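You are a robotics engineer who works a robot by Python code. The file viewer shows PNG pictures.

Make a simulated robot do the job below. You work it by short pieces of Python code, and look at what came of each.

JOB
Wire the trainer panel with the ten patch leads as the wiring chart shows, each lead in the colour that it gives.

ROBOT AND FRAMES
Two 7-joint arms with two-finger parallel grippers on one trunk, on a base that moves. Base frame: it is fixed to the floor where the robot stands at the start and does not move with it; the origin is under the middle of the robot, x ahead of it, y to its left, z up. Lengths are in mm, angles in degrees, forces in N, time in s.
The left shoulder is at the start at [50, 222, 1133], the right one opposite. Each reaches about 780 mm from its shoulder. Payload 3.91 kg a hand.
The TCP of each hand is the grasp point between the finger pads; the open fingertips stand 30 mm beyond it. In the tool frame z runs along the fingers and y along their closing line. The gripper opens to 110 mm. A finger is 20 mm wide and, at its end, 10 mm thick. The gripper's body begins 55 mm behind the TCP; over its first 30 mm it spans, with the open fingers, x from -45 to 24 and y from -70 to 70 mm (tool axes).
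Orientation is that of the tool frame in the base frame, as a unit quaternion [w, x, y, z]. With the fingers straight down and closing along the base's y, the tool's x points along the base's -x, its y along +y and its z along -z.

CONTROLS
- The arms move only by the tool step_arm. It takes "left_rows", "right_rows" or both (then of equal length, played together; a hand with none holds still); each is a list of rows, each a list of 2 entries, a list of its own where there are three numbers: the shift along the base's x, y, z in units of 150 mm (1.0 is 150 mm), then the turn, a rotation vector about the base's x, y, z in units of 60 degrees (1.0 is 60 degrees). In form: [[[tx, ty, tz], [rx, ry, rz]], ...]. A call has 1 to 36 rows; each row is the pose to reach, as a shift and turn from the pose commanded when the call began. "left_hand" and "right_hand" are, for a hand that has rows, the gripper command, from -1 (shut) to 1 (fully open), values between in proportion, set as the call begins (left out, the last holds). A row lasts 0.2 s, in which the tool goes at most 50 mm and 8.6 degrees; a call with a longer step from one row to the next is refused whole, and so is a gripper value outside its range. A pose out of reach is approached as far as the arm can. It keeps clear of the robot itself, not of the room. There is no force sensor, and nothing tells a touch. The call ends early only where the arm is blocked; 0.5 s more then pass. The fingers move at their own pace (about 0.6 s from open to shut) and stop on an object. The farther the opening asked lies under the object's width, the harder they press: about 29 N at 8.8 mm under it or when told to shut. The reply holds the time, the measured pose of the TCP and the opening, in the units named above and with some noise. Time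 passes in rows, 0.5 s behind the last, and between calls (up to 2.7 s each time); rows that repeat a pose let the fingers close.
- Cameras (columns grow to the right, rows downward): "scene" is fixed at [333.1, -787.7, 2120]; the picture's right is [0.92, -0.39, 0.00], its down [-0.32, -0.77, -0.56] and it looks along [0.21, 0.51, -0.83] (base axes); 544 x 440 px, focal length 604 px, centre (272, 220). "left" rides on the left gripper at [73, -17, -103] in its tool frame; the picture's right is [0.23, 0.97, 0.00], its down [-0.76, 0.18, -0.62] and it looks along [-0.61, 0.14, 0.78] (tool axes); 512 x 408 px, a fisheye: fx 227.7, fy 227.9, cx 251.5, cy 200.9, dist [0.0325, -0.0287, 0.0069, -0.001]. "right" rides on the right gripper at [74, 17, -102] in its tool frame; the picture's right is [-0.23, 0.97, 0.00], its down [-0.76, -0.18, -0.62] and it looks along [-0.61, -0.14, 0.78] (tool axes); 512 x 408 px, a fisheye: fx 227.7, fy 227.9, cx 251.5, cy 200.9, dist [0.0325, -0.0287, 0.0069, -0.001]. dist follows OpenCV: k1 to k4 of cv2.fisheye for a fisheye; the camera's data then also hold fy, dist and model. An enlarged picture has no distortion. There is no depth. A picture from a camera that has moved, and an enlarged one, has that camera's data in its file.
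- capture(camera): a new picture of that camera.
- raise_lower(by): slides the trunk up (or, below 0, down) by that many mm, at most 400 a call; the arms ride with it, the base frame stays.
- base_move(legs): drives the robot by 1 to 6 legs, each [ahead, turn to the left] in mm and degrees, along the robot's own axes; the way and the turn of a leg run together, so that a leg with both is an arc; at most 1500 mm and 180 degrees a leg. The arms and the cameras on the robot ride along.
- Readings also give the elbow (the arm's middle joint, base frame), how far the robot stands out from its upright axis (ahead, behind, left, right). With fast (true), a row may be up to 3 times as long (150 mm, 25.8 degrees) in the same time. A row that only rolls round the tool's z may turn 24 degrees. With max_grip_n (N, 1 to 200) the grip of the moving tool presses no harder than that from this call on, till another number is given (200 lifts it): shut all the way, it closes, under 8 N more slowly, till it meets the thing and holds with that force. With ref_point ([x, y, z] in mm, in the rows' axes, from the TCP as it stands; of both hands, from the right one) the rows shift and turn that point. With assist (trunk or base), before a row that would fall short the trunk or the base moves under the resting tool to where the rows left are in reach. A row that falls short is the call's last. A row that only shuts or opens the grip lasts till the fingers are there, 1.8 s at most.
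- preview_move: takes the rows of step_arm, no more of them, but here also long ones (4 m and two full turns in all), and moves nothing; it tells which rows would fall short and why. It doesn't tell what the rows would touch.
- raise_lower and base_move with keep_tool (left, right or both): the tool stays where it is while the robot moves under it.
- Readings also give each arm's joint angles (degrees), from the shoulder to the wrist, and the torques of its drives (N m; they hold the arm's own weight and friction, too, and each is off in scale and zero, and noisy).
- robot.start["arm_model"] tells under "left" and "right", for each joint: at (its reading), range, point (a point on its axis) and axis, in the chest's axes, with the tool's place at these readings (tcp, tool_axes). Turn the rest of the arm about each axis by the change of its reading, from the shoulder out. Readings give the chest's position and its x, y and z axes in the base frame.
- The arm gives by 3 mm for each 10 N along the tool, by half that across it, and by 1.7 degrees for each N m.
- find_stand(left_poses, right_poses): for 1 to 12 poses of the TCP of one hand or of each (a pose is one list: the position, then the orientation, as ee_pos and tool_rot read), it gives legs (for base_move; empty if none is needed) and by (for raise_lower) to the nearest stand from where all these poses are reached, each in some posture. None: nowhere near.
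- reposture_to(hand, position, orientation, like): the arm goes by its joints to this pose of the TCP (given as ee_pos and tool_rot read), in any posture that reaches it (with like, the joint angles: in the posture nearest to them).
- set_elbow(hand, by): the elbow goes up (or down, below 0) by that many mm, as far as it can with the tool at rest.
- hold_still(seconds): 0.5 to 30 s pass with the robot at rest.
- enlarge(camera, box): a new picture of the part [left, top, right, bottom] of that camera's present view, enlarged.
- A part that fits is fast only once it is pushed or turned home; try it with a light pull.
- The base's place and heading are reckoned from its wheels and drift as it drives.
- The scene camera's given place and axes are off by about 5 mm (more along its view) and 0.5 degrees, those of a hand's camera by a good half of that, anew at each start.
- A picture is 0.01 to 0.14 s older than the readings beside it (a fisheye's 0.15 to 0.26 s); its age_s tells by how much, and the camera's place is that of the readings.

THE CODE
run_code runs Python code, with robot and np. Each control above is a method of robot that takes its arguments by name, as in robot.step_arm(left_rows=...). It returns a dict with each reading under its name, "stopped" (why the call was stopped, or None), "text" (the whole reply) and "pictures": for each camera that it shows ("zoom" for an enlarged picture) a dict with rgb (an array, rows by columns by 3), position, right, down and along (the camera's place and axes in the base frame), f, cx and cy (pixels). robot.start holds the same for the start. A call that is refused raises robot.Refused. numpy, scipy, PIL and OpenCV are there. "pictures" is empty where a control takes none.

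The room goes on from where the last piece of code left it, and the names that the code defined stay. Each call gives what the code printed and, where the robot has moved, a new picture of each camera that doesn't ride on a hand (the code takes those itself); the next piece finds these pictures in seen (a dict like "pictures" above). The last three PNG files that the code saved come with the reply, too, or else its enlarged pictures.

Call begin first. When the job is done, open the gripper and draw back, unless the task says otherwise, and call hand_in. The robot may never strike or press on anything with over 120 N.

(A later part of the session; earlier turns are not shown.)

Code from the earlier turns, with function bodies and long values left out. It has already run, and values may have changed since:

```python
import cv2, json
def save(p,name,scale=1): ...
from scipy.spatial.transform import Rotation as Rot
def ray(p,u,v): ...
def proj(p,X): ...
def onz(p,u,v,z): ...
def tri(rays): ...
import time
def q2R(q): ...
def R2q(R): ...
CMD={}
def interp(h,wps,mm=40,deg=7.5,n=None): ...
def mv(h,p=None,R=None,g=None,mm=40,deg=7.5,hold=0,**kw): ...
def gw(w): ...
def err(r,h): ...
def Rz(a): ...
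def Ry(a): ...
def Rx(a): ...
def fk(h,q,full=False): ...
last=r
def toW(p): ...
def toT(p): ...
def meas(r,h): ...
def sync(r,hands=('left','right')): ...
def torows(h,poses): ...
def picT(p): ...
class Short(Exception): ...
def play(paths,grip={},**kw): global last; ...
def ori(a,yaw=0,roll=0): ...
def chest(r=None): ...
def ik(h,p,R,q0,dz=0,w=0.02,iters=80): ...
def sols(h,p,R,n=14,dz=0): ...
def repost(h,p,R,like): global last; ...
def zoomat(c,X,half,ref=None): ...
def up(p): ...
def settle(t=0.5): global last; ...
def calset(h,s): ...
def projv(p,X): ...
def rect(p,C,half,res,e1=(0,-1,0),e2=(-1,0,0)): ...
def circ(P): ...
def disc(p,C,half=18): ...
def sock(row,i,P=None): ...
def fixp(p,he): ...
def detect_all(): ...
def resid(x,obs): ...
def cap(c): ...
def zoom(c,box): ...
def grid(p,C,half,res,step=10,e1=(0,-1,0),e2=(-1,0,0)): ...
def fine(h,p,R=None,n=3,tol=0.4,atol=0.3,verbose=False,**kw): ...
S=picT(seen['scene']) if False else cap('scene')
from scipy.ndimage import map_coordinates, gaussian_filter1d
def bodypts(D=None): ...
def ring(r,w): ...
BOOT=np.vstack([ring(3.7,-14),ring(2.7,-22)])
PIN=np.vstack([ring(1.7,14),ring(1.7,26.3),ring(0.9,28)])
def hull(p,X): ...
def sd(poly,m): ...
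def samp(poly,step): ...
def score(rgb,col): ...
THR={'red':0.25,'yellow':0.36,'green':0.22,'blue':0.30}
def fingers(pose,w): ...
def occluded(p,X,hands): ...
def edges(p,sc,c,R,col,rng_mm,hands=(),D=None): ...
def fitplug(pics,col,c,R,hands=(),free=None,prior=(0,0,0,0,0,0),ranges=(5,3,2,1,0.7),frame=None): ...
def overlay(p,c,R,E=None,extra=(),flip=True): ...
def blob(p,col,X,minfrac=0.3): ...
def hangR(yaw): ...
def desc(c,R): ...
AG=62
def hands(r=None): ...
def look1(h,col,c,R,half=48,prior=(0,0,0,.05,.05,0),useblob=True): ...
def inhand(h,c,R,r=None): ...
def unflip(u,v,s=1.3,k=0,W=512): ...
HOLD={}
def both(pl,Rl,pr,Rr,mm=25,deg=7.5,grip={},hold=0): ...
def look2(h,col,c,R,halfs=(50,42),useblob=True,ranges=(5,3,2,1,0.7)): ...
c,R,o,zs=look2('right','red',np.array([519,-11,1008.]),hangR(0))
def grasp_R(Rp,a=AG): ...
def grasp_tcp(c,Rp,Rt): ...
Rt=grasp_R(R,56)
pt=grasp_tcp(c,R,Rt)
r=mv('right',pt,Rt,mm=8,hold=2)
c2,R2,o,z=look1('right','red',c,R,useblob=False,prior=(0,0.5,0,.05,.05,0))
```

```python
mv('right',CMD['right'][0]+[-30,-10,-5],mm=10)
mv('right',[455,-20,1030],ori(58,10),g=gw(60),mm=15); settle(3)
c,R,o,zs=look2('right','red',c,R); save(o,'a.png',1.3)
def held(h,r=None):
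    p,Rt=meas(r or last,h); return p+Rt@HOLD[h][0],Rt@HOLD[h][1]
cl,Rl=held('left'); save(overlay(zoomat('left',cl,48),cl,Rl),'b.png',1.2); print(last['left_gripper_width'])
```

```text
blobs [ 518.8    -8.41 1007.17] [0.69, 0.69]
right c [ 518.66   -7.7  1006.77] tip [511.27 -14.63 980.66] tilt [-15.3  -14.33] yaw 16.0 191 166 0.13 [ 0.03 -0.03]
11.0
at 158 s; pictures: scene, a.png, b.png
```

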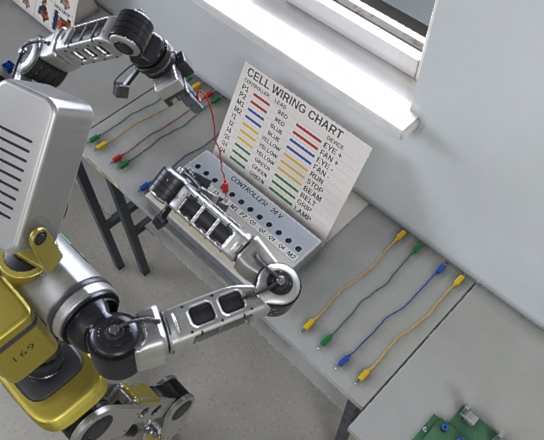

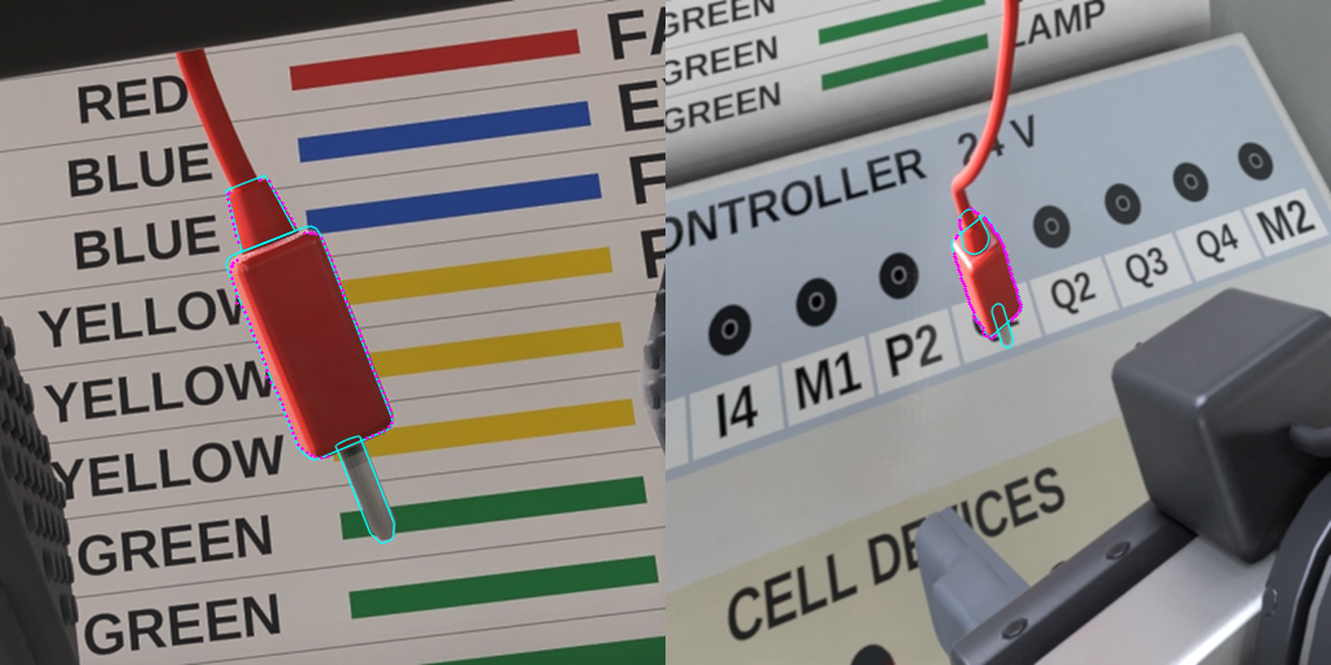

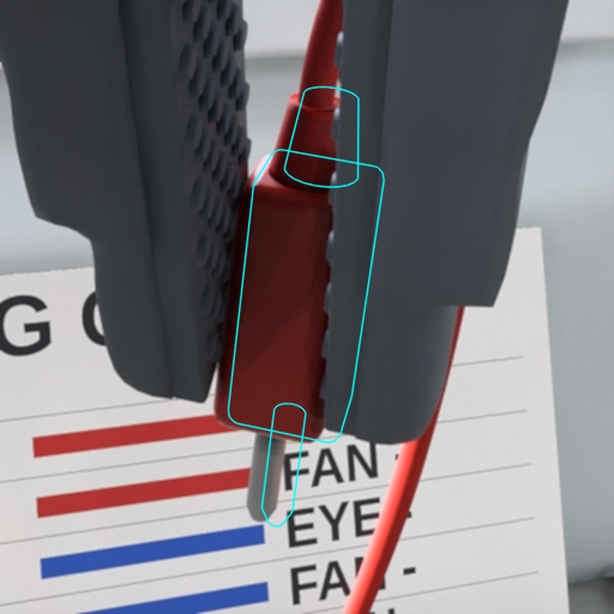

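```python
Rt=grasp_R(R,32); pt=c-24*Rt[:,2]
sync(last,['right'])
mv('right',pt-[28,8,-5],Rt,g=gw(36),mm=15)
r=mv('right',pt,Rt,mm=8,hold=2)
c2,R2,o,z=look1('right','red',c,R,useblob=False,prior=(0,0.5,0,.05,.05,0)); print(inhand('right',c2,R2))
r=mv('right',g=-1,hold=3); print(r['right_gripper_width'])
HOLD['right']=inhand('right',c,R)
def plugto(h,c,Rp):
    Rt=Rp@HOLD[h][1].T; return np.array(c)-Rt@HOLD[h][0],Rt
Rp=Ry(-20)@Rx(15)@hangR(10); print(desc(c,Rp))
mv('right',*plugto('right',c+[0,0,-5],Rp),mm=10); settle(0.5)
z=zoomat('scene',[520,0,1130],75,S)
r=mv('right',g=gw(60),hold=3)
mv('right',CMD['right'][0]+[-35,-5,0],mm=15)
mv('right',[455,-20,1025],ori(55,10),mm=20); settle(3)
c,R,o2,zs=look2('right','red',c,hangR(10)); save(np.hstack([o,o2]),'a.png',1); save(z,'b.png')
```

```text
right c [ 518.98   -8.5  1006.96] tip [512.25 -15.36 980.66] tilt [-13.92 -14.16] yaw 16.7 100 85 0.11 bias -0.00
(array([ 0.47, -1.27, 23.16]), array([[ 0.01, -0.55,  0.84],
       [ 1.  ,  0.01,  0.  ],
       [-0.01,  0.84,  0.55]]))
10.6
c [ 518.66   -7.7  1006.77] tip [527.91  -0.45 981.35] tilt [19.29 15.  ] yaw 14.7
 blobs [ 512.34   -7.05 1004.86] [0.3, 0.3]
right c [ 511.51   -7.09 1003.79] tip [504.44 -12.85 977.32] tilt [-14.63 -11.88] yaw 15.7 196 174 0.12 [ 0.06 -0.02]
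at 171 s; pictures: scene, a.png, b.png
```

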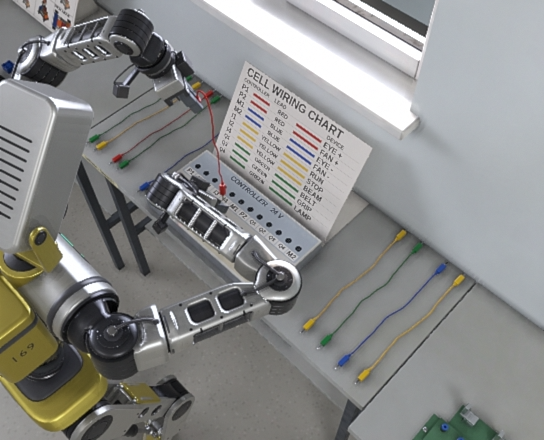

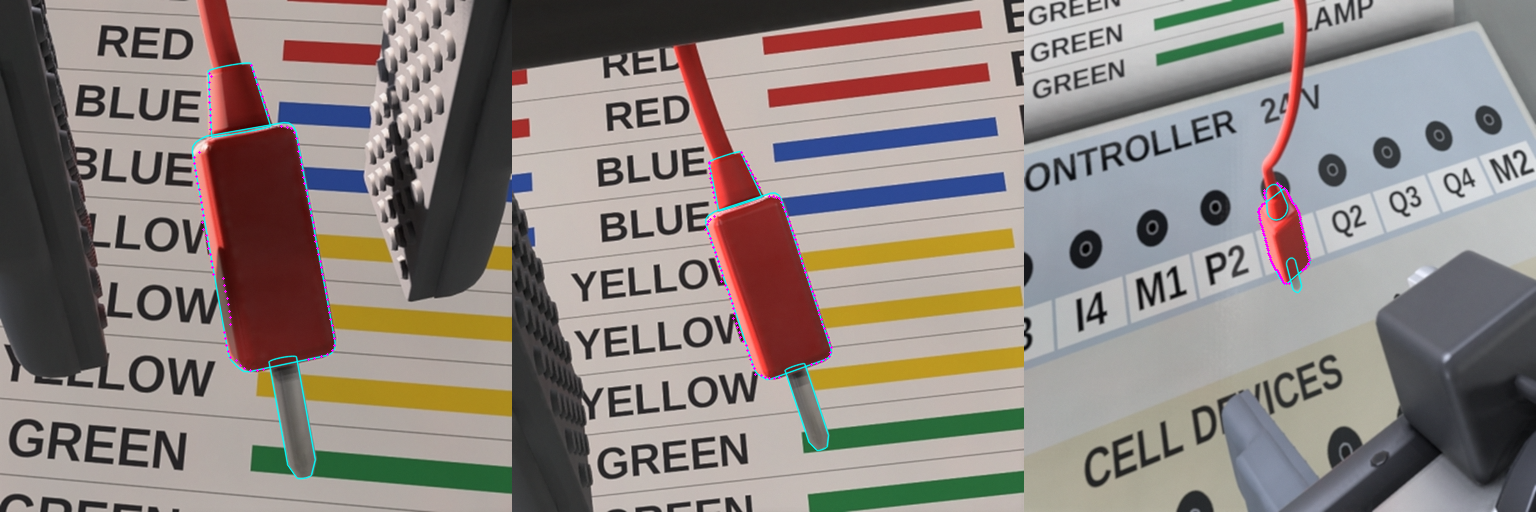

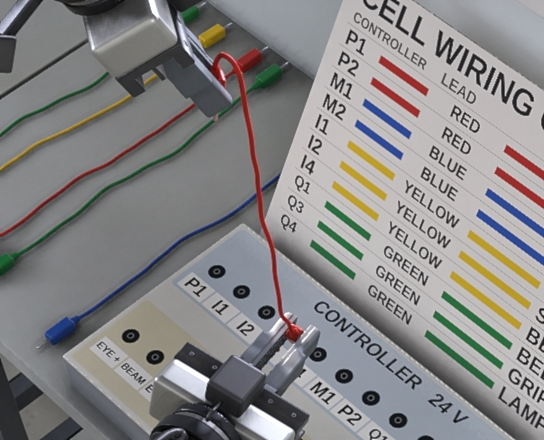

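```python
Rt=grasp_R(R,44); pt=grasp_tcp(c,R,Rt)
sync(last,['right'])
mv('right',pt-[28,8,-5],Rt,g=gw(36),mm=15)
r=mv('right',pt,Rt,mm=8,hold=2)
c2,R2,o,z=look1('right','red',c,R,useblob=False,prior=(0,0.5,0,.05,.05,0)); print(inhand('right',c2,R2)); save(o,'a.png')
if np.linalg.norm(c2-c)<4:
    r=mv('right',g=-1,hold=3); print(r['right_gripper_width'])
    cc,RR=inhand('right',c2,R2); cc[1]=0; HOLD['right']=(cc,RR)
    save(np.hstack([o,overlay(zoomat('right',c,50),*held('right'))]),'a.png')
```

```text
right c [ 511.99   -5.84 1005.44] tip [506.04 -11.66 978.7 ] tilt [-12.28 -11.99] yaw 14.8 98 86 0.1 bias -0.05
(array([ 4.51, -2.12, 23.58]), array([[-0.  , -0.72,  0.69],
       [ 1.  , -0.02, -0.02],
       [ 0.03,  0.69,  0.72]]))
11.0
at 174 s; pictures: scene, a.png
```

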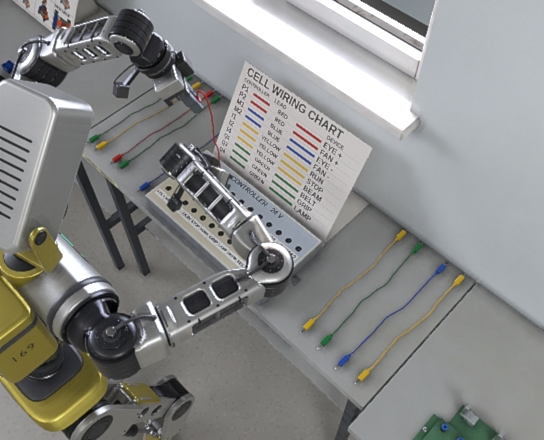

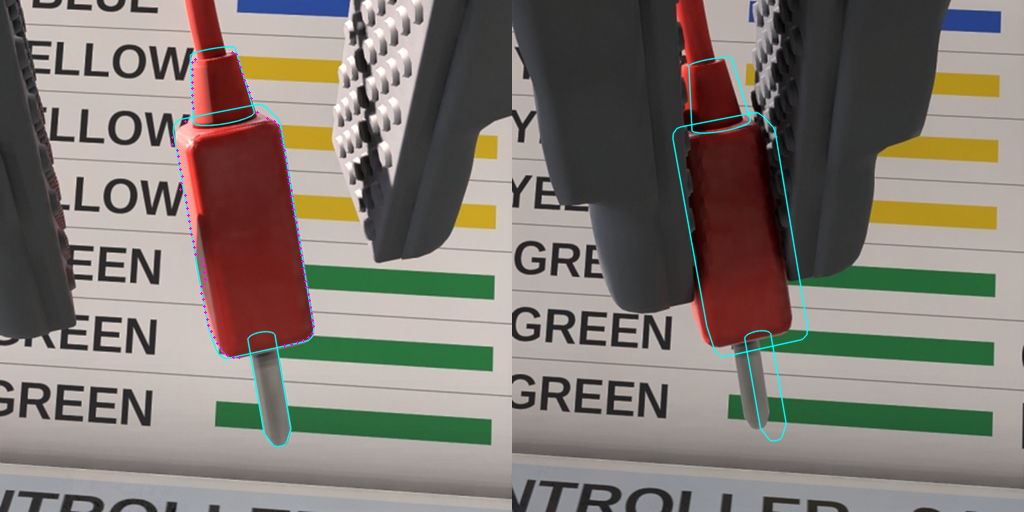

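```python
pl=cap('left')
print(tri([ray(S,246.3,62),ray(pl,*unflip(162,308)[:1],407-308/1.3)]),tri([ray(S,371,148),ray(pl,*unflip(391,292)[:1],407-292/1.3)]))
print(onz(S,211,152,845),onz(S,325,243,845))
def handspheres(h,p,R,w=12):
    s=[]
    for sy in(1,-1):
        for z in(22,10,-5,-20,-35,-48): s.append(([0,sy*(w/2+(4 if z>5 else 7)),z],10 if z>5 else 13))
    for y in(-48,-24,0,24,48):
        for z in(-75,-95): s.append(([0,y,z],30))
    s+=[([-38,0,-105],28),([0,0,-135],48),([0,0,-190],55),([84,17 if h=='right' else -17,-116],24),([55,10 if h=='right' else -10,-125],14)]
    return p+np.array([a for a,b in s])@R.T,np.array([b for a,b in s])
def plugspheres(c,R): return c+np.outer([-18,-7,7,22],R[:,2]),np.array([5,9,9,5.])
def gap(A,B): return float((np.linalg.norm(A[0][:,None]-B[0][None],axis=2)-A[1][:,None]-B[1][None]).min())
def cat(*a): return np.vstack([x[0] for x in a]),np.concatenate([x[1] for x in a])
def fullhand(h,p,R):
    s=handspheres(h,p,R)
    return cat(s,plugspheres(p+R@HOLD[h][0],R@HOLD[h][1])) if HOLD.get(h) else s
def chk(pl,Rl,pr,Rr):
    a,b=fullhand('left',pl,Rl),fullhand('right',pr,Rr)
    d=None
    if HOLD.get('left') and HOLD.get('right'): d=np.linalg.norm(pl+Rl@(HOLD['left'][0]-22*HOLD['left'][1][:,2])-pr-Rr@(HOLD['right'][0]-22*HOLD['right'][1][:,2]))
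    return gap(a,b),d
L=plugto('left',[520,290,910],hangR(10)); Rr=plugto('right',sock('c',0)+[0,0,45],hangR(70))
print(chk(*L,*Rr),ik('left',*L,last['left_joint angles']),ik('right',*Rr,last['right_joint angles']))
```

```text
(array([ 812.44,  215.47, 1056.09]), [4.6, 4.6]) (array([ 807.28, -202.14, 1059.8 ]), [1.29, 1.29])
[650.64 196.83 845.  ] [ 650.69 -220.99  845.  ]
(43.60757316035978, np.float64(121.70269289572535)) (array([ 68.95,  64.48, -78.87, 119.39,  49.46, -75.18,  68.54]), np.float64(6.28369611255504e-16), np.float64(24.61463406000965), array([ 224.58,  490.31, 1108.89])) (array([ 68.28,  -4.68, -73.93,  53.13,  78.17, -48.99, -22.01]), np.float64(1.0957859491661038e-15), np.float64(18.320109140258396), array([ 364.24, -170.57, 1053.57]))
at 174 s; pictures: none, as the robot has not moved
```

```python
def both(pl,Rl,pr,Rr,mm=25,deg=7.5,grip={},hold=0,mingap=8,maxd=285):
    n=max(len(interp('left',[(pl,Rl)],mm,deg)),len(interp('right',[(pr,Rr)],mm,deg)))
    a=interp('left',[(pl,Rl)],n=n); b=interp('right',[(pr,Rr)],n=n)
    ck=[chk(*x,*y) for x,y in zip(a,b)]; g=min(k[0] for k in ck); d=max(k[1] or 0 for k in ck)
    if g<mingap or d>maxd: print('unsafe',ck); raise Short()
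    return play({'left':a+[a[-1]]*hold,'right':b+[b[-1]]*hold},grip)
both(*plugto('left',[505,170,1180],hangR(-10)),*plugto('right',[530,10,990],hangR(30)))
both(*plugto('left',[520,285,1020],hangR(5)),*plugto('right',[560,120,960],hangR(55)))
r=both(*plugto('left',[520,290,915],hangR(10)),*plugto('right',sock('c',0)+[0,0,43],hangR(60)),mm=15); settle(1)
print(r['left_joint angles'],r['right_joint angles'])
pl,pr=cap('left'),cap('right')
save(np.hstack([up(pl),up(pr)]),'a.png',1.3)
c,R=held('right'); T=sock('c',0)
zo=zoomat('right',T+[0,0,20],48,pr); zs=zoomat('left',T+[0,0,20],42,pl)
save(np.hstack([overlay(z,c,R,None,[T]) for z in (zo,zs)]),'b.png',1.5)
```

```text
[79.4, 64.9, -90.0, 119.5, 51.8, -72.6, 71.2] [72.5, -3.2, -84.3, 58.8, 72.3, -42.5, 1.0]
at 182 s; pictures: scene, a.png, b.png
```

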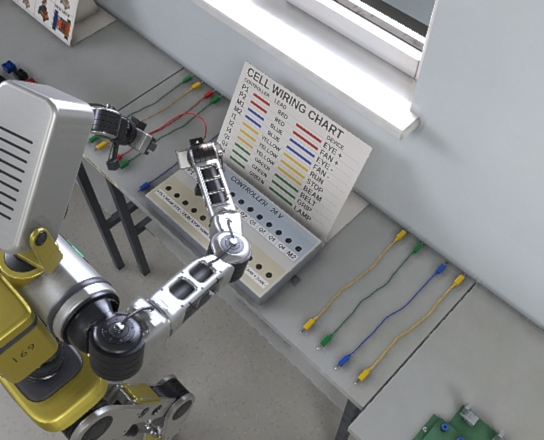

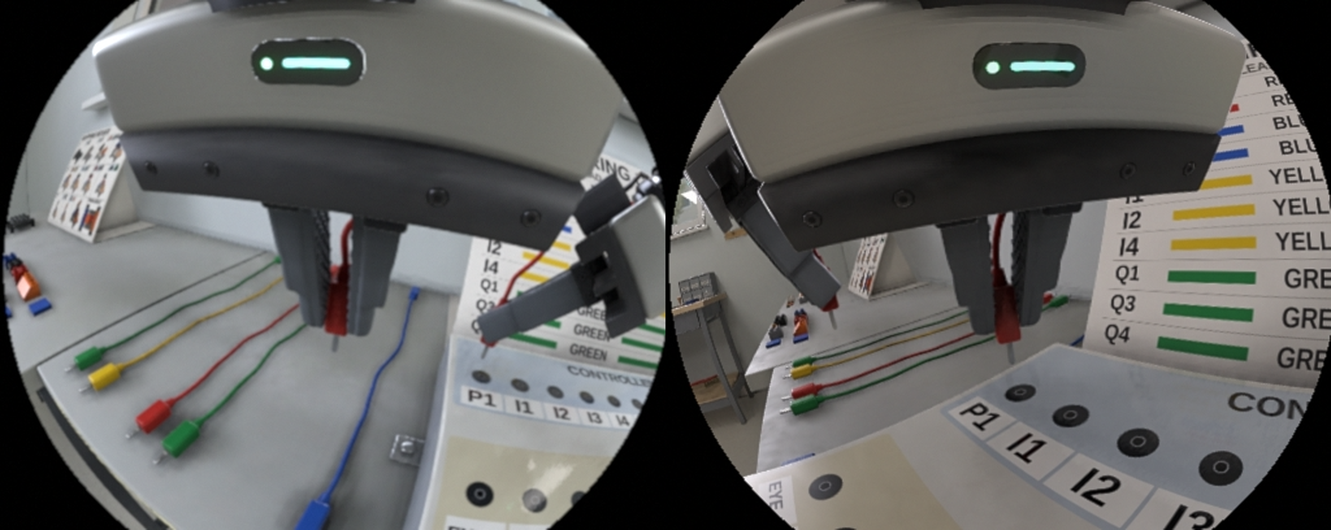

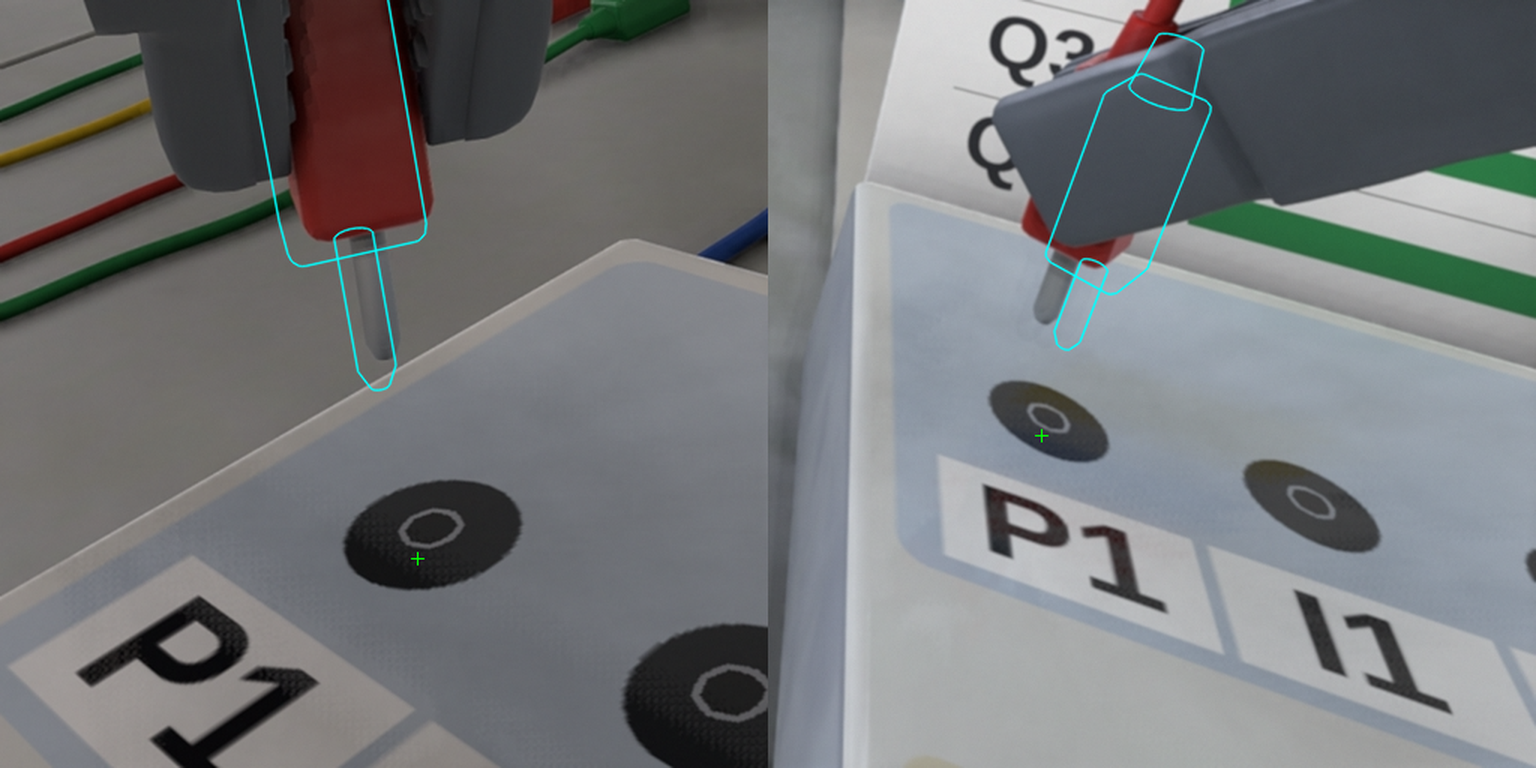

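```python
from scipy.optimize import minimize
def findsock(z,T,rng=7,R=8.0):
    res=0.1; im,X=rect(z,T,rng+11,res); g=cv2.GaussianBlur(im.astype(np.float32).mean(2),(0,0),1.5)
    g=np.log(g+15); n=int(10/res); yy,xx=np.mgrid[-n:n+1,-n:n+1]*res; rr=np.hypot(xx,yy)+1e-6
    gx=cv2.Sobel(g,cv2.CV_32F,1,0)/8; gy=cv2.Sobel(g,cv2.CV_32F,0,1)/8; m=np.hypot(gx,gy); gx=gx/(m+0.03); gy=gy/(m+0.03)
    def cor(r,s,sg):
        w=np.exp(-(rr-r)**2/2/s**2); w/=w.sum()
        return sg*(cv2.filter2D(gx,-1,(w*xx/rr).astype(np.float32))+cv2.filter2D(gy,-1,(w*yy/rr).astype(np.float32)))
    a=cor(R,0.3,1); b=(cor(2.85,0.15,-1)+cor(2.15,0.15,1))/2
    k=int(11/res); s=(a+b)[k:-k,k:-k]; i,j=np.unravel_index(s.argmax(),s.shape); i+=k;j+=k
    return X[i,j],(round(float(a[i,j]),2),round(float(b[i,j]),2))
def anchor(z,T,seenX):
    z=dict(z); o=z['position']; d=seenX-o; d/=np.linalg.norm(d); e=T-seenX
    z['position']=o+e-d*(e@d); return z
def outline(p,X,step):
    uv=projv(p,X); i=cv2.convexHull(uv.astype(np.float32),returnPoints=False)[:,0]; poly=uv[i]; V=X[i]
    e=np.roll(poly,-1,0)-poly; L=np.linalg.norm(e,axis=1)+1e-9; cs=np.r_[0,np.cumsum(L)]; t=np.arange(0,cs[-1],step); ii=np.searchsorted(cs,t,side='right')-1
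    X3=V[ii]+(np.roll(V,-1,0)-V)[ii]*((t-cs[ii])/L[ii])[:,None]; n=np.c_[e[ii,1],-e[ii,0]]/L[ii,None]; P=projv(p,X3)
    if ((P-poly.mean(0))*n).sum()<0: n=-n
    return X3,P,n,poly
def modelpts(p,c,R,hs):
    k=p['f']/((c-p['position'])@p['along'])
    B=outline(p,c+bodypts()@R.T,k*0.6); O=outline(p,c+BOOT@R.T,k*0.6); Pn=outline(p,c+PIN@R.T,k*0.3)
    okb=(sd(O[3],B[1])>k*.5)&(sd(Pn[3],B[1])>k*.5)&~occluded(p,B[0],hs)
    oko=(sd(B[3],O[1])>k*.5)&~occluded(p,O[0],hs)&(np.linalg.norm(O[1]-projv(p,c-22*R[:,2]),axis=1)>2.4*k)
    okp=(sd(B[3],Pn[1])>k*.7)&~occluded(p,Pn[0],hs)
    return (np.vstack([B[0][okb],O[0][oko]])-c)@R,np.vstack([B[2][okb],O[2][oko]]),(Pn[0][okp]-c)@R,Pn[2][okp],k
def gradims(p,col,sig):
    f=cv2.GaussianBlur(np.log(p['rgb'].astype(np.float32)+20),(0,0),sig); s=cv2.GaussianBlur(np.clip(score(p['rgb'],col)/THR[col],0.3,1.7),(0,0),sig)
    G=lambda a,x,y: cv2.Sobel(a,cv2.CV_32F,x,y)/8*sig*2.5
    gx,gy=G(f,1,0),G(f,0,1); xx,xy,yy=(gx*gx).mean(2),(gx*gy).mean(2),(gy*gy).mean(2); m=np.sqrt(xx+yy); w=1/(m*(m+0.12)+1e-6)
    return np.dstack([G(s,1,0),G(s,0,1),(xx-yy)*w,2*xy*w])
def bil(G,P):
    s=P.shape[:-1]; P=P.reshape(-1,s[-1],2).astype(np.float32)
    if P.shape[0]==1: return np.stack([map_coordinates(G[...,i],[P[0,:,1],P[0,:,0]],order=1) for i in range(4)],-1).reshape(*s,4)
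    return cv2.remap(G,P[...,0],P[...,1],cv2.INTER_LINEAR).reshape(*s,4)
def mscore(G,Pb,nb,Pp,npn):
    s=0
    if Pb.shape[-2]: v=bil(G,Pb); s=s+(-(v[...,0]*nb[:,0]+v[...,1]*nb[:,1])).clip(-.3,1.2).sum(-1)*0.8
    if Pp.shape[-2]: v=bil(G,Pp); s=s+(v[...,2]*(npn[:,0]**2-npn[:,1]**2)+v[...,3]*2*npn[:,0]*npn[:,1]).sum(-1)
    return s
def shiftsearch(p,col,c,R,hs,rng):
    Xb,nb,Xp,npn,k=modelpts(p,c,R,hs); G=gradims(p,col,max(1.3,k*0.25)); t=np.arange(-rng*k,rng*k+.1,max(1,rng*k/45))
    D=np.stack(np.meshgrid(t,t),-1).reshape(-1,1,2)
    s=mscore(G,projv(p,c+Xb@R.T)[None]+D,nb,projv(p,c+Xp@R.T)[None]+D,npn); return D[s.argmax(),0],s.max()
def pinfit(zs,col,c,R,hs,rng=6):
    tip=c+28*R[:,2]
    for rg in (rng,2):
        sh=[shiftsearch(z,col,tip-28*R[:,2],R,hs,rg) for z in zs]
        tip,e=tri([ray(z,*(projv(z,tip)+s[0])) for z,s in zip(zs,sh)])
    ep=np.cross(tip-zs[0]['position'],tip-zs[1]['position']); ep/=np.linalg.norm(ep)
    x=np.zeros(6); o,d=ray(zs[0],*(projv(zs[0],tip)+0)); 
    R0=R; t0=tip
    def pose(x):
        R=R0@Rot.from_rotvec(np.radians([x[3]*2,x[4]*2,0])).as_matrix(); return t0+x[:3]-28*R[:,2],R
    for sg in (0.45,0.15):
        c,R=pose(x); M=[modelpts(z,c,R,hs) for z in zs]; Gs=[gradims(z,col,max(1.0,m[4]*sg)) for z,m in zip(zs,M)]
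        def f(x):
            c,R=pose(x)
            return -sum(mscore(G,projv(z,c+s*x[5]*ep+m[0]@R.T),m[1],projv(z,c+s*x[5]*ep+m[2]@R.T),m[3]) for z,m,G,s in zip(zs,M,Gs,(1,-1)))+0.3*x[3]**2+1.0*x[4]**2
        s=minimize(f,x,method='Nelder-Mead',options=dict(initial_simplex=x+np.vstack([np.zeros(6),np.eye(6)*sg*1.5]),xatol=0.02,fatol=0.05,maxfev=900)); x=s.x
    c,R=pose(x); return c,R,dict(score=round(-s.fun),n=[len(m[1])+len(m[3]) for m in M],ep=round(x[5],2),e=e[0])
t0=time.time()
f=[findsock(z,T) for z in (zo,zs)]; print(f,tri([(z['position'],(q[0]-z['position'])/np.linalg.norm(q[0]-z['position'])) for z,q in zip((zo,zs),f)]))
Z=[anchor(z,T,q[0]) for z,q in zip((zo,zs),f)]
c,R,inf=pinfit(Z,'red',*held('right'),hands()); print(desc(c,R),inf,c+28*R[:,2]-T,time.time()-t0)
save(np.hstack([overlay(z,c,R,None,[T]) for z in Z]),'b.png',1.5)
```

```text
[(array([593.1 , 194.38, 844.33]), (0.49, 0.67)), (array([594.3 , 190.68, 844.33]), (0.53, 0.59))] (array([591.14, 191.61, 846.51]), [0.03, 0.03])
c [591.75 196.71 886.95] tip [591.27 196.85 858.95] tilt [-1.    0.29] yaw 59.7 {'score': 120, 'n': [172, 111], 'ep': np.float64(0.3), 'e': 0.4} [ 1.87  4.67 14.62] 1.6494886875152588
at 182 s; pictures: b.png
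```

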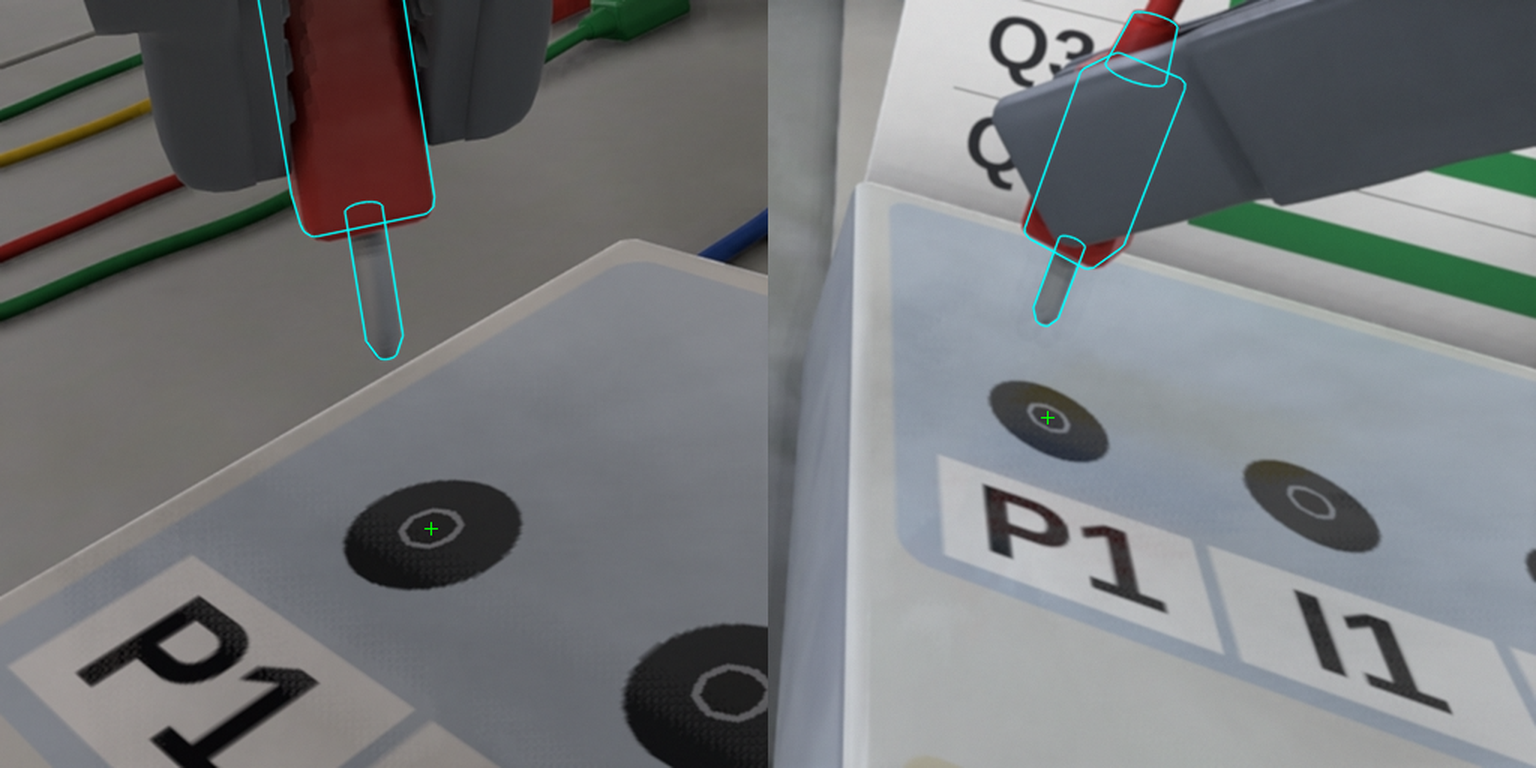

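```python
def other(h): return 'left' if h=='right' else 'right'
ST={}
def measure(h,col,T,rng=3,srng=4,update=True,quiet=False):
    c,R=held(h); aim=(T+c)/2 if c[2]-T[2]<60 else T+[0,0,20]
    zs=[zoomat(h,aim,48),zoomat(other(h),aim,42)]
    f=[findsock(z,T,srng) for z in zs]
    Ts,e=tri([(z['position'],(q[0]-z['position'])/np.linalg.norm(q[0]-z['position'])) for z,q in zip(zs,f)])
    Z=[anchor(z,Ts,q[0]) for z,q in zip(zs,f)]; sh=Z[0]['position']-zs[0]['position']
    c,R,inf=pinfit(Z,col,c+sh,R,hands(),rng); off=c+28*R[:,2]-Ts
    if update: HOLD[h]=inhand(h,c-sh,R)
    if not quiet: print('sock',Ts,e[0],[q[1] for q in f],'off',off,'tilt',np.degrees(np.arcsin(R[:2,2])),inf['score'],inf['ep'],inf['e'])
    ST.update(Z=Z,c=c,R=R,T=Ts,off=off,raw=zs,q=min(q[1][0]+q[1][1] for q in f),inf=inf)
    return Ts,off,R
def show(name='a.png',s=1.0): save(np.hstack([overlay(z,ST['c'],ST['R'],None,[ST['T']]) for z in ST['Z']]),name,s)
def nudge(h,d,dR=None,about=None,hold=2,mm=8):
    p,Rt=CMD[h]
    if dR is not None: p=about+dR@(p-about); Rt=dR@Rt
    return mv(h,p+np.array(d),Rt,mm=mm,hold=hold)
def servo(h,col,T,hts=(7,2.5),tol=0.45,n=7):
    for it in range(n+len(hts)):
        T,off,R=measure(h,col,T,rng=6 if it==0 else 2.5,srng=7 if it==0 else 4)
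        ht=hts[min(it,len(hts)-1)]
        if it>=len(hts) and np.hypot(*off[:2])<tol and off[2]<ht+1.5: return T,True
        if ST['q']<0.5 or abs(ST['inf']['e'])>1.2: print('poor view'); return T,False
        dR=None; rv=np.cross(R[:,2],[0,0,-1])
        if it<2 and np.linalg.norm(rv)>np.radians(1.0): dR=Rot.from_rotvec(rv).as_matrix()
        d=np.array([0,0,ht])-off
        if it>=len(hts):
            d[:2]*=0.8
            if abs(d[2])<1.0: d[2]=0
        nudge(h,d,dR,T+off)
    return T,False
T,ok=servo('right','red',sock('c',0)); print(ok); show('a.png',1.5)
```

```text
sock [591.   191.55 846.6 ] 0.02 [(0.45, 0.71), (0.55, 0.57)] off [ 1.9   4.73 14.47] tilt [-1.69  0.47] 96 0.31 0.36
sock [587.98 192.36 847.95] 0.63 [(0.44, 0.68), (0.56, 0.62)] off [ 0.19 -0.26  6.88] tilt [ 0.63 -0.03] 111 0.1 0.21
sock [589.01 192.02 847.19] 0.72 [(0.37, 0.73), (0.56, 0.63)] off [-0.04 -0.22  2.56] tilt [ 0.69 -0.15] 100 0.21 0.25
True
at 183 s; pictures: scene, a.png
```

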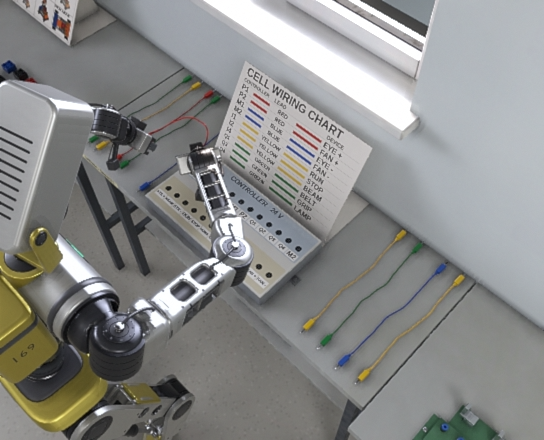

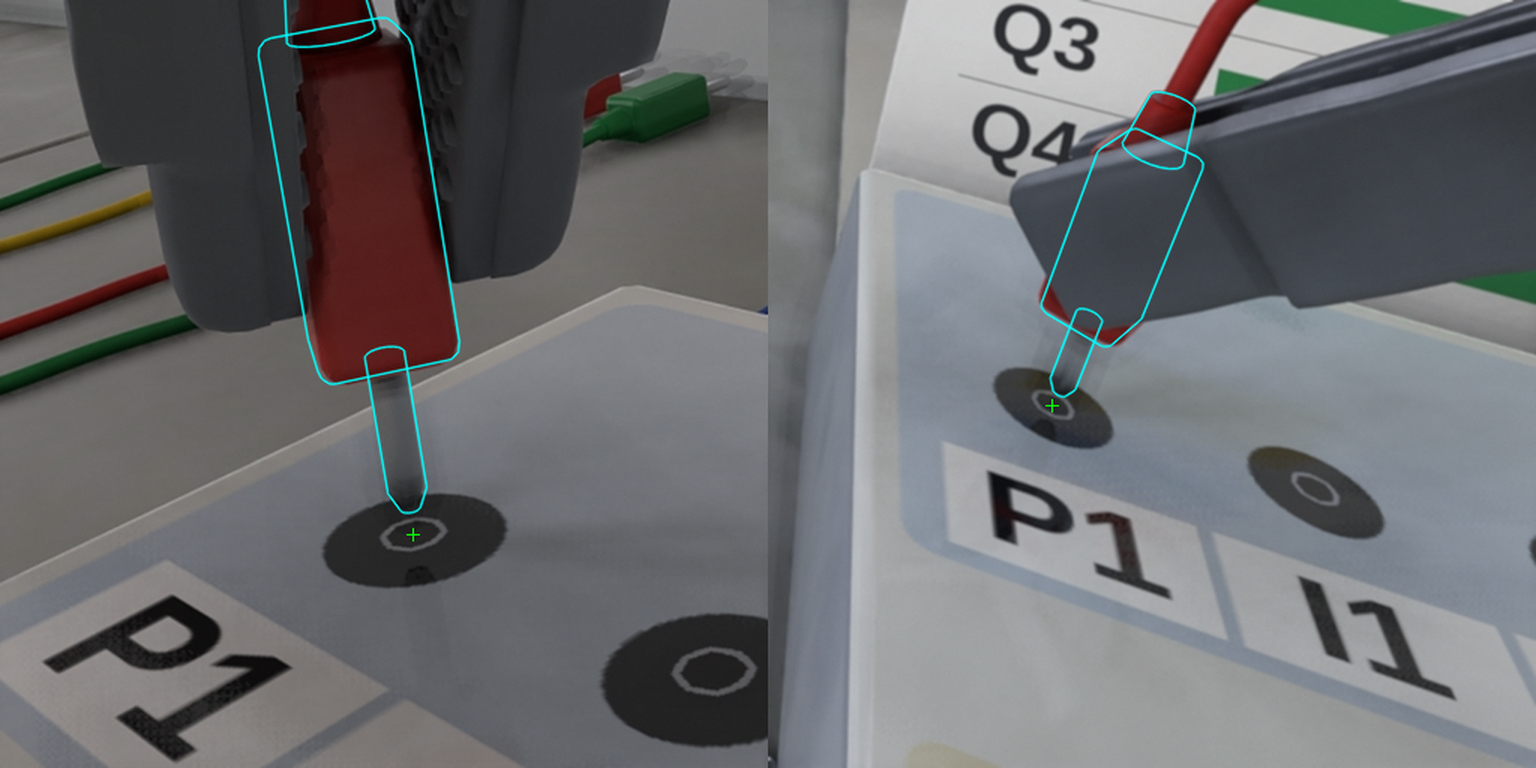

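```python
def force(h,r0,r1):
    P,RR,pts,axs=fk(h,r1[h+'_joint angles'],True); J=np.cross(axs,P-pts)/1000
    dt=np.array(r1[h+'_joint torques'])-np.array(r0[h+'_joint torques']); w=np.array([1,1,1,1,3,3,3.])
    return chest(r1)[1]@np.linalg.lstsq(J*w[:,None],dt*w,rcond=None)[0]
r0=last; p0=meas(r0,'right')[0]
r=nudge('right',[0,0,-6.5],mm=2); print(meas(r,'right')[0]-p0,force('right',r0,r))
_=measure('right','red',T,update=False); show('a.png',1.5)
```

```text
[ 0.38  0.38 -5.4 ] [ 0.06  0.1  -1.48]
sock [589.77 191.9  846.82] 0.45 [(0.35, 0.53), (0.58, 0.48)] off [ 0.33 -0.26 -2.49] tilt [ 0.79 -0.01] 93 0.56 0.54
at 185 s; pictures: scene, a.png
```

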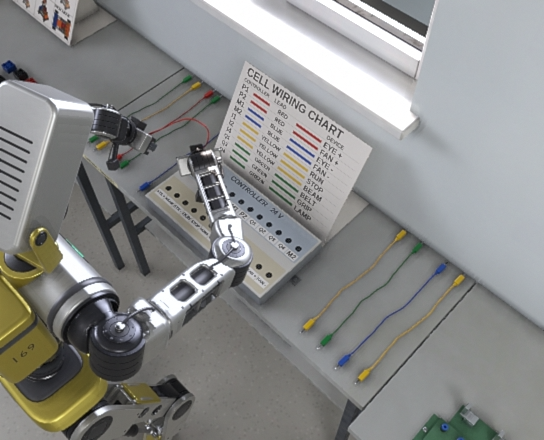

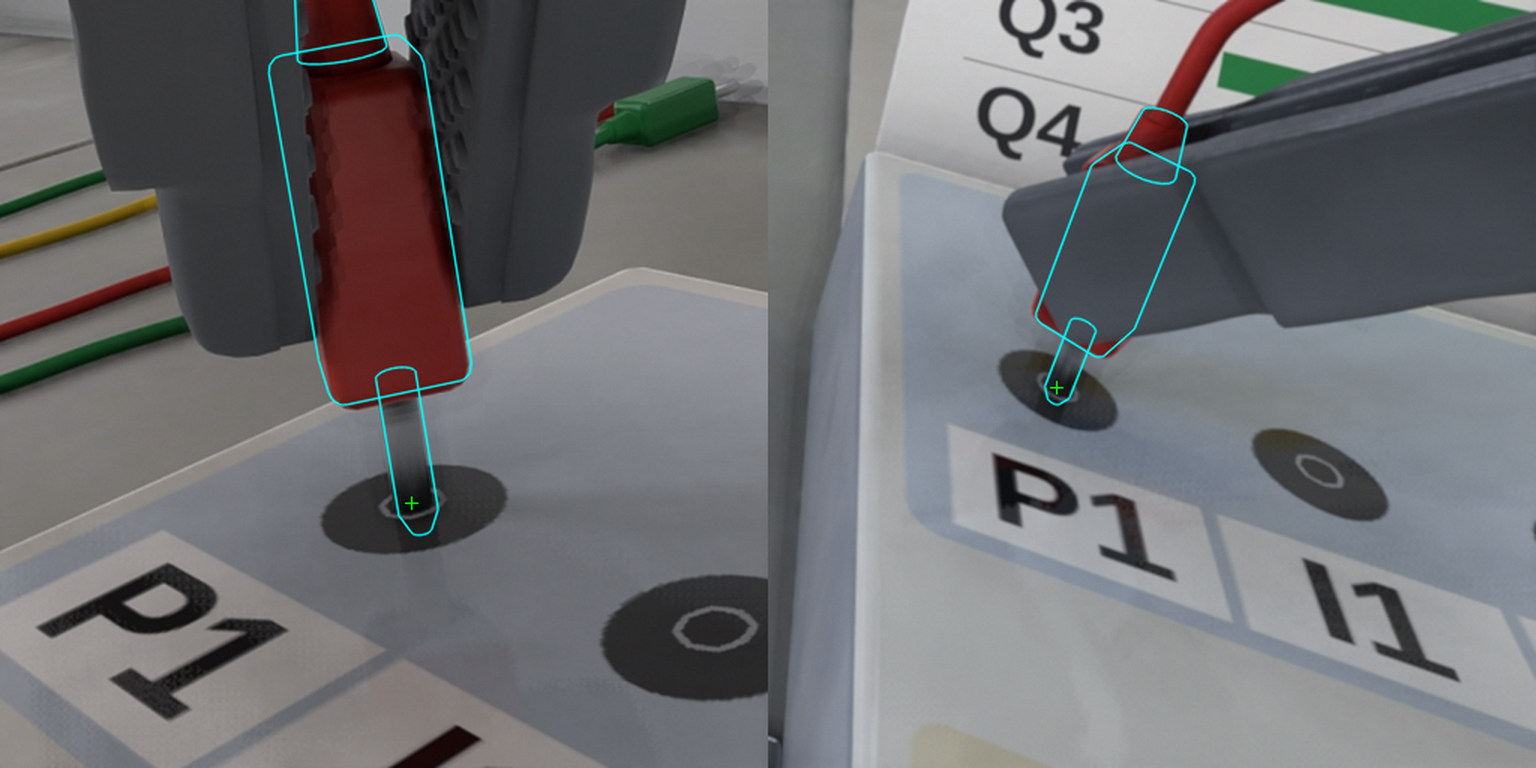

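```python
for i in range(5):
    r=nudge('right',[0,0,-3],mm=2,hold=1); print(6.5+3*(i+1),meas(r,'right')[0]-p0,force('right',r0,r),r['right_gripper_width'])
    if force('right',r0,r)[2]<-25: break
_=measure('right','red',T,update=False); show('a.png',1.5)
```

```text
9.5 [-0.29 -0.42 -7.1 ] [-0.17  0.15 -3.85] 11.0
12.5 [ -1.14  -0.39 -10.1 ] [ 0.76  1.15 -4.82] 10.9
15.5 [ -0.25  -0.33 -11.2 ] [ 0.07  0.27 -6.68] 10.9
18.5 [ -1.14   0.37 -14.5 ] [-0.9   2.19 -7.86] 10.9
21.5 [ -0.36   0.69 -17.2 ] [-1.91  1.49 -8.41] 10.9
sock [589.8  193.81 844.94] 0.64 [(0.24, 0.01), (0.41, 0.06)] off [  2.13   1.44 -13.66] tilt [1.89 2.67] 36 0.46 0.48
at 188 s; pictures: scene, a.png
```

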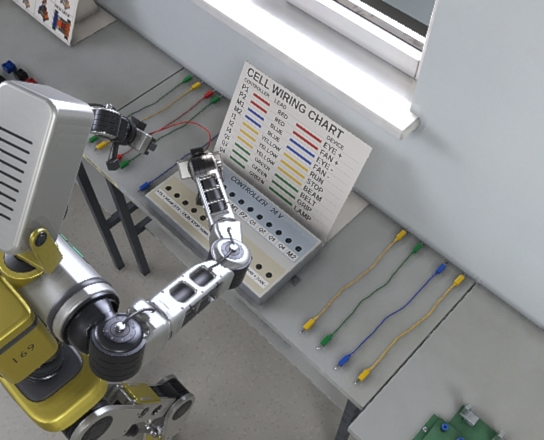

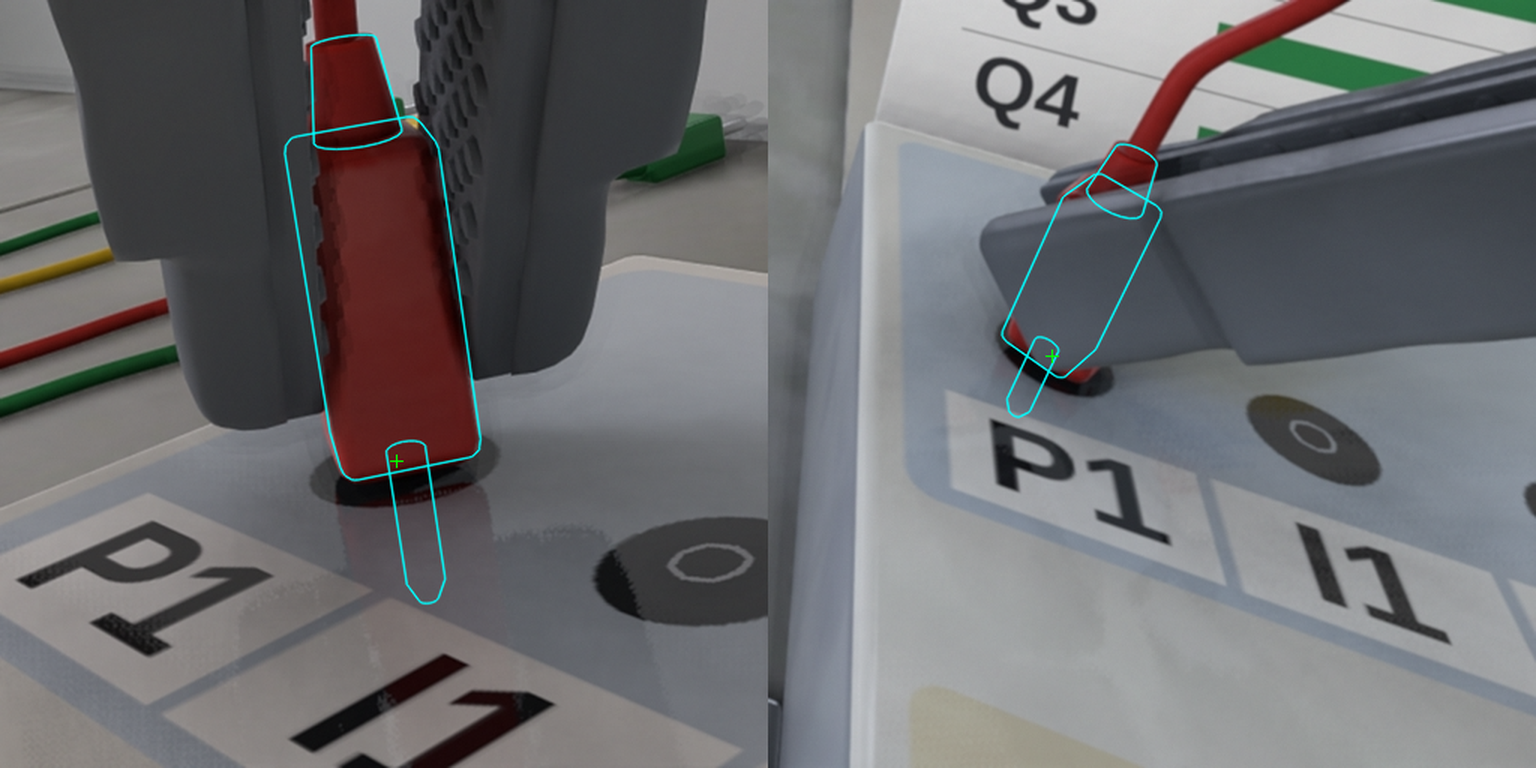

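```python
for i in range(4):
    r=nudge('right',[0,0,-2.5],mm=2,hold=1); print(21.5+2.5*(i+1),meas(r,'right')[0]-p0,force('right',r0,r),r['right_gripper_width'])
    if force('right',r0,r)[2]<-17: break
_=measure('right','red',T,update=False); save(np.hstack([up(z) for z in ST['raw']]),'a.png',1.5)
```

```text
24.0 [ -0.36   0.69 -17.2 ] [ -1.74   1.11 -11.42] 10.9
26.5 [ -0.4   0.6 -17.3] [ -2.67  -0.96 -13.12] 10.9
29.0 [ -0.44   0.51 -17.3 ] [ -2.34   0.42 -17.98] 10.9
sock [589.61 193.41 845.55] 0.2 [(0.41, 0.01), (0.42, 0.02)] off [  0.64   0.76 -14.21] tilt [1.27 1.38] 42 0.08 0.16
at 190 s; pictures: scene, a.png
```

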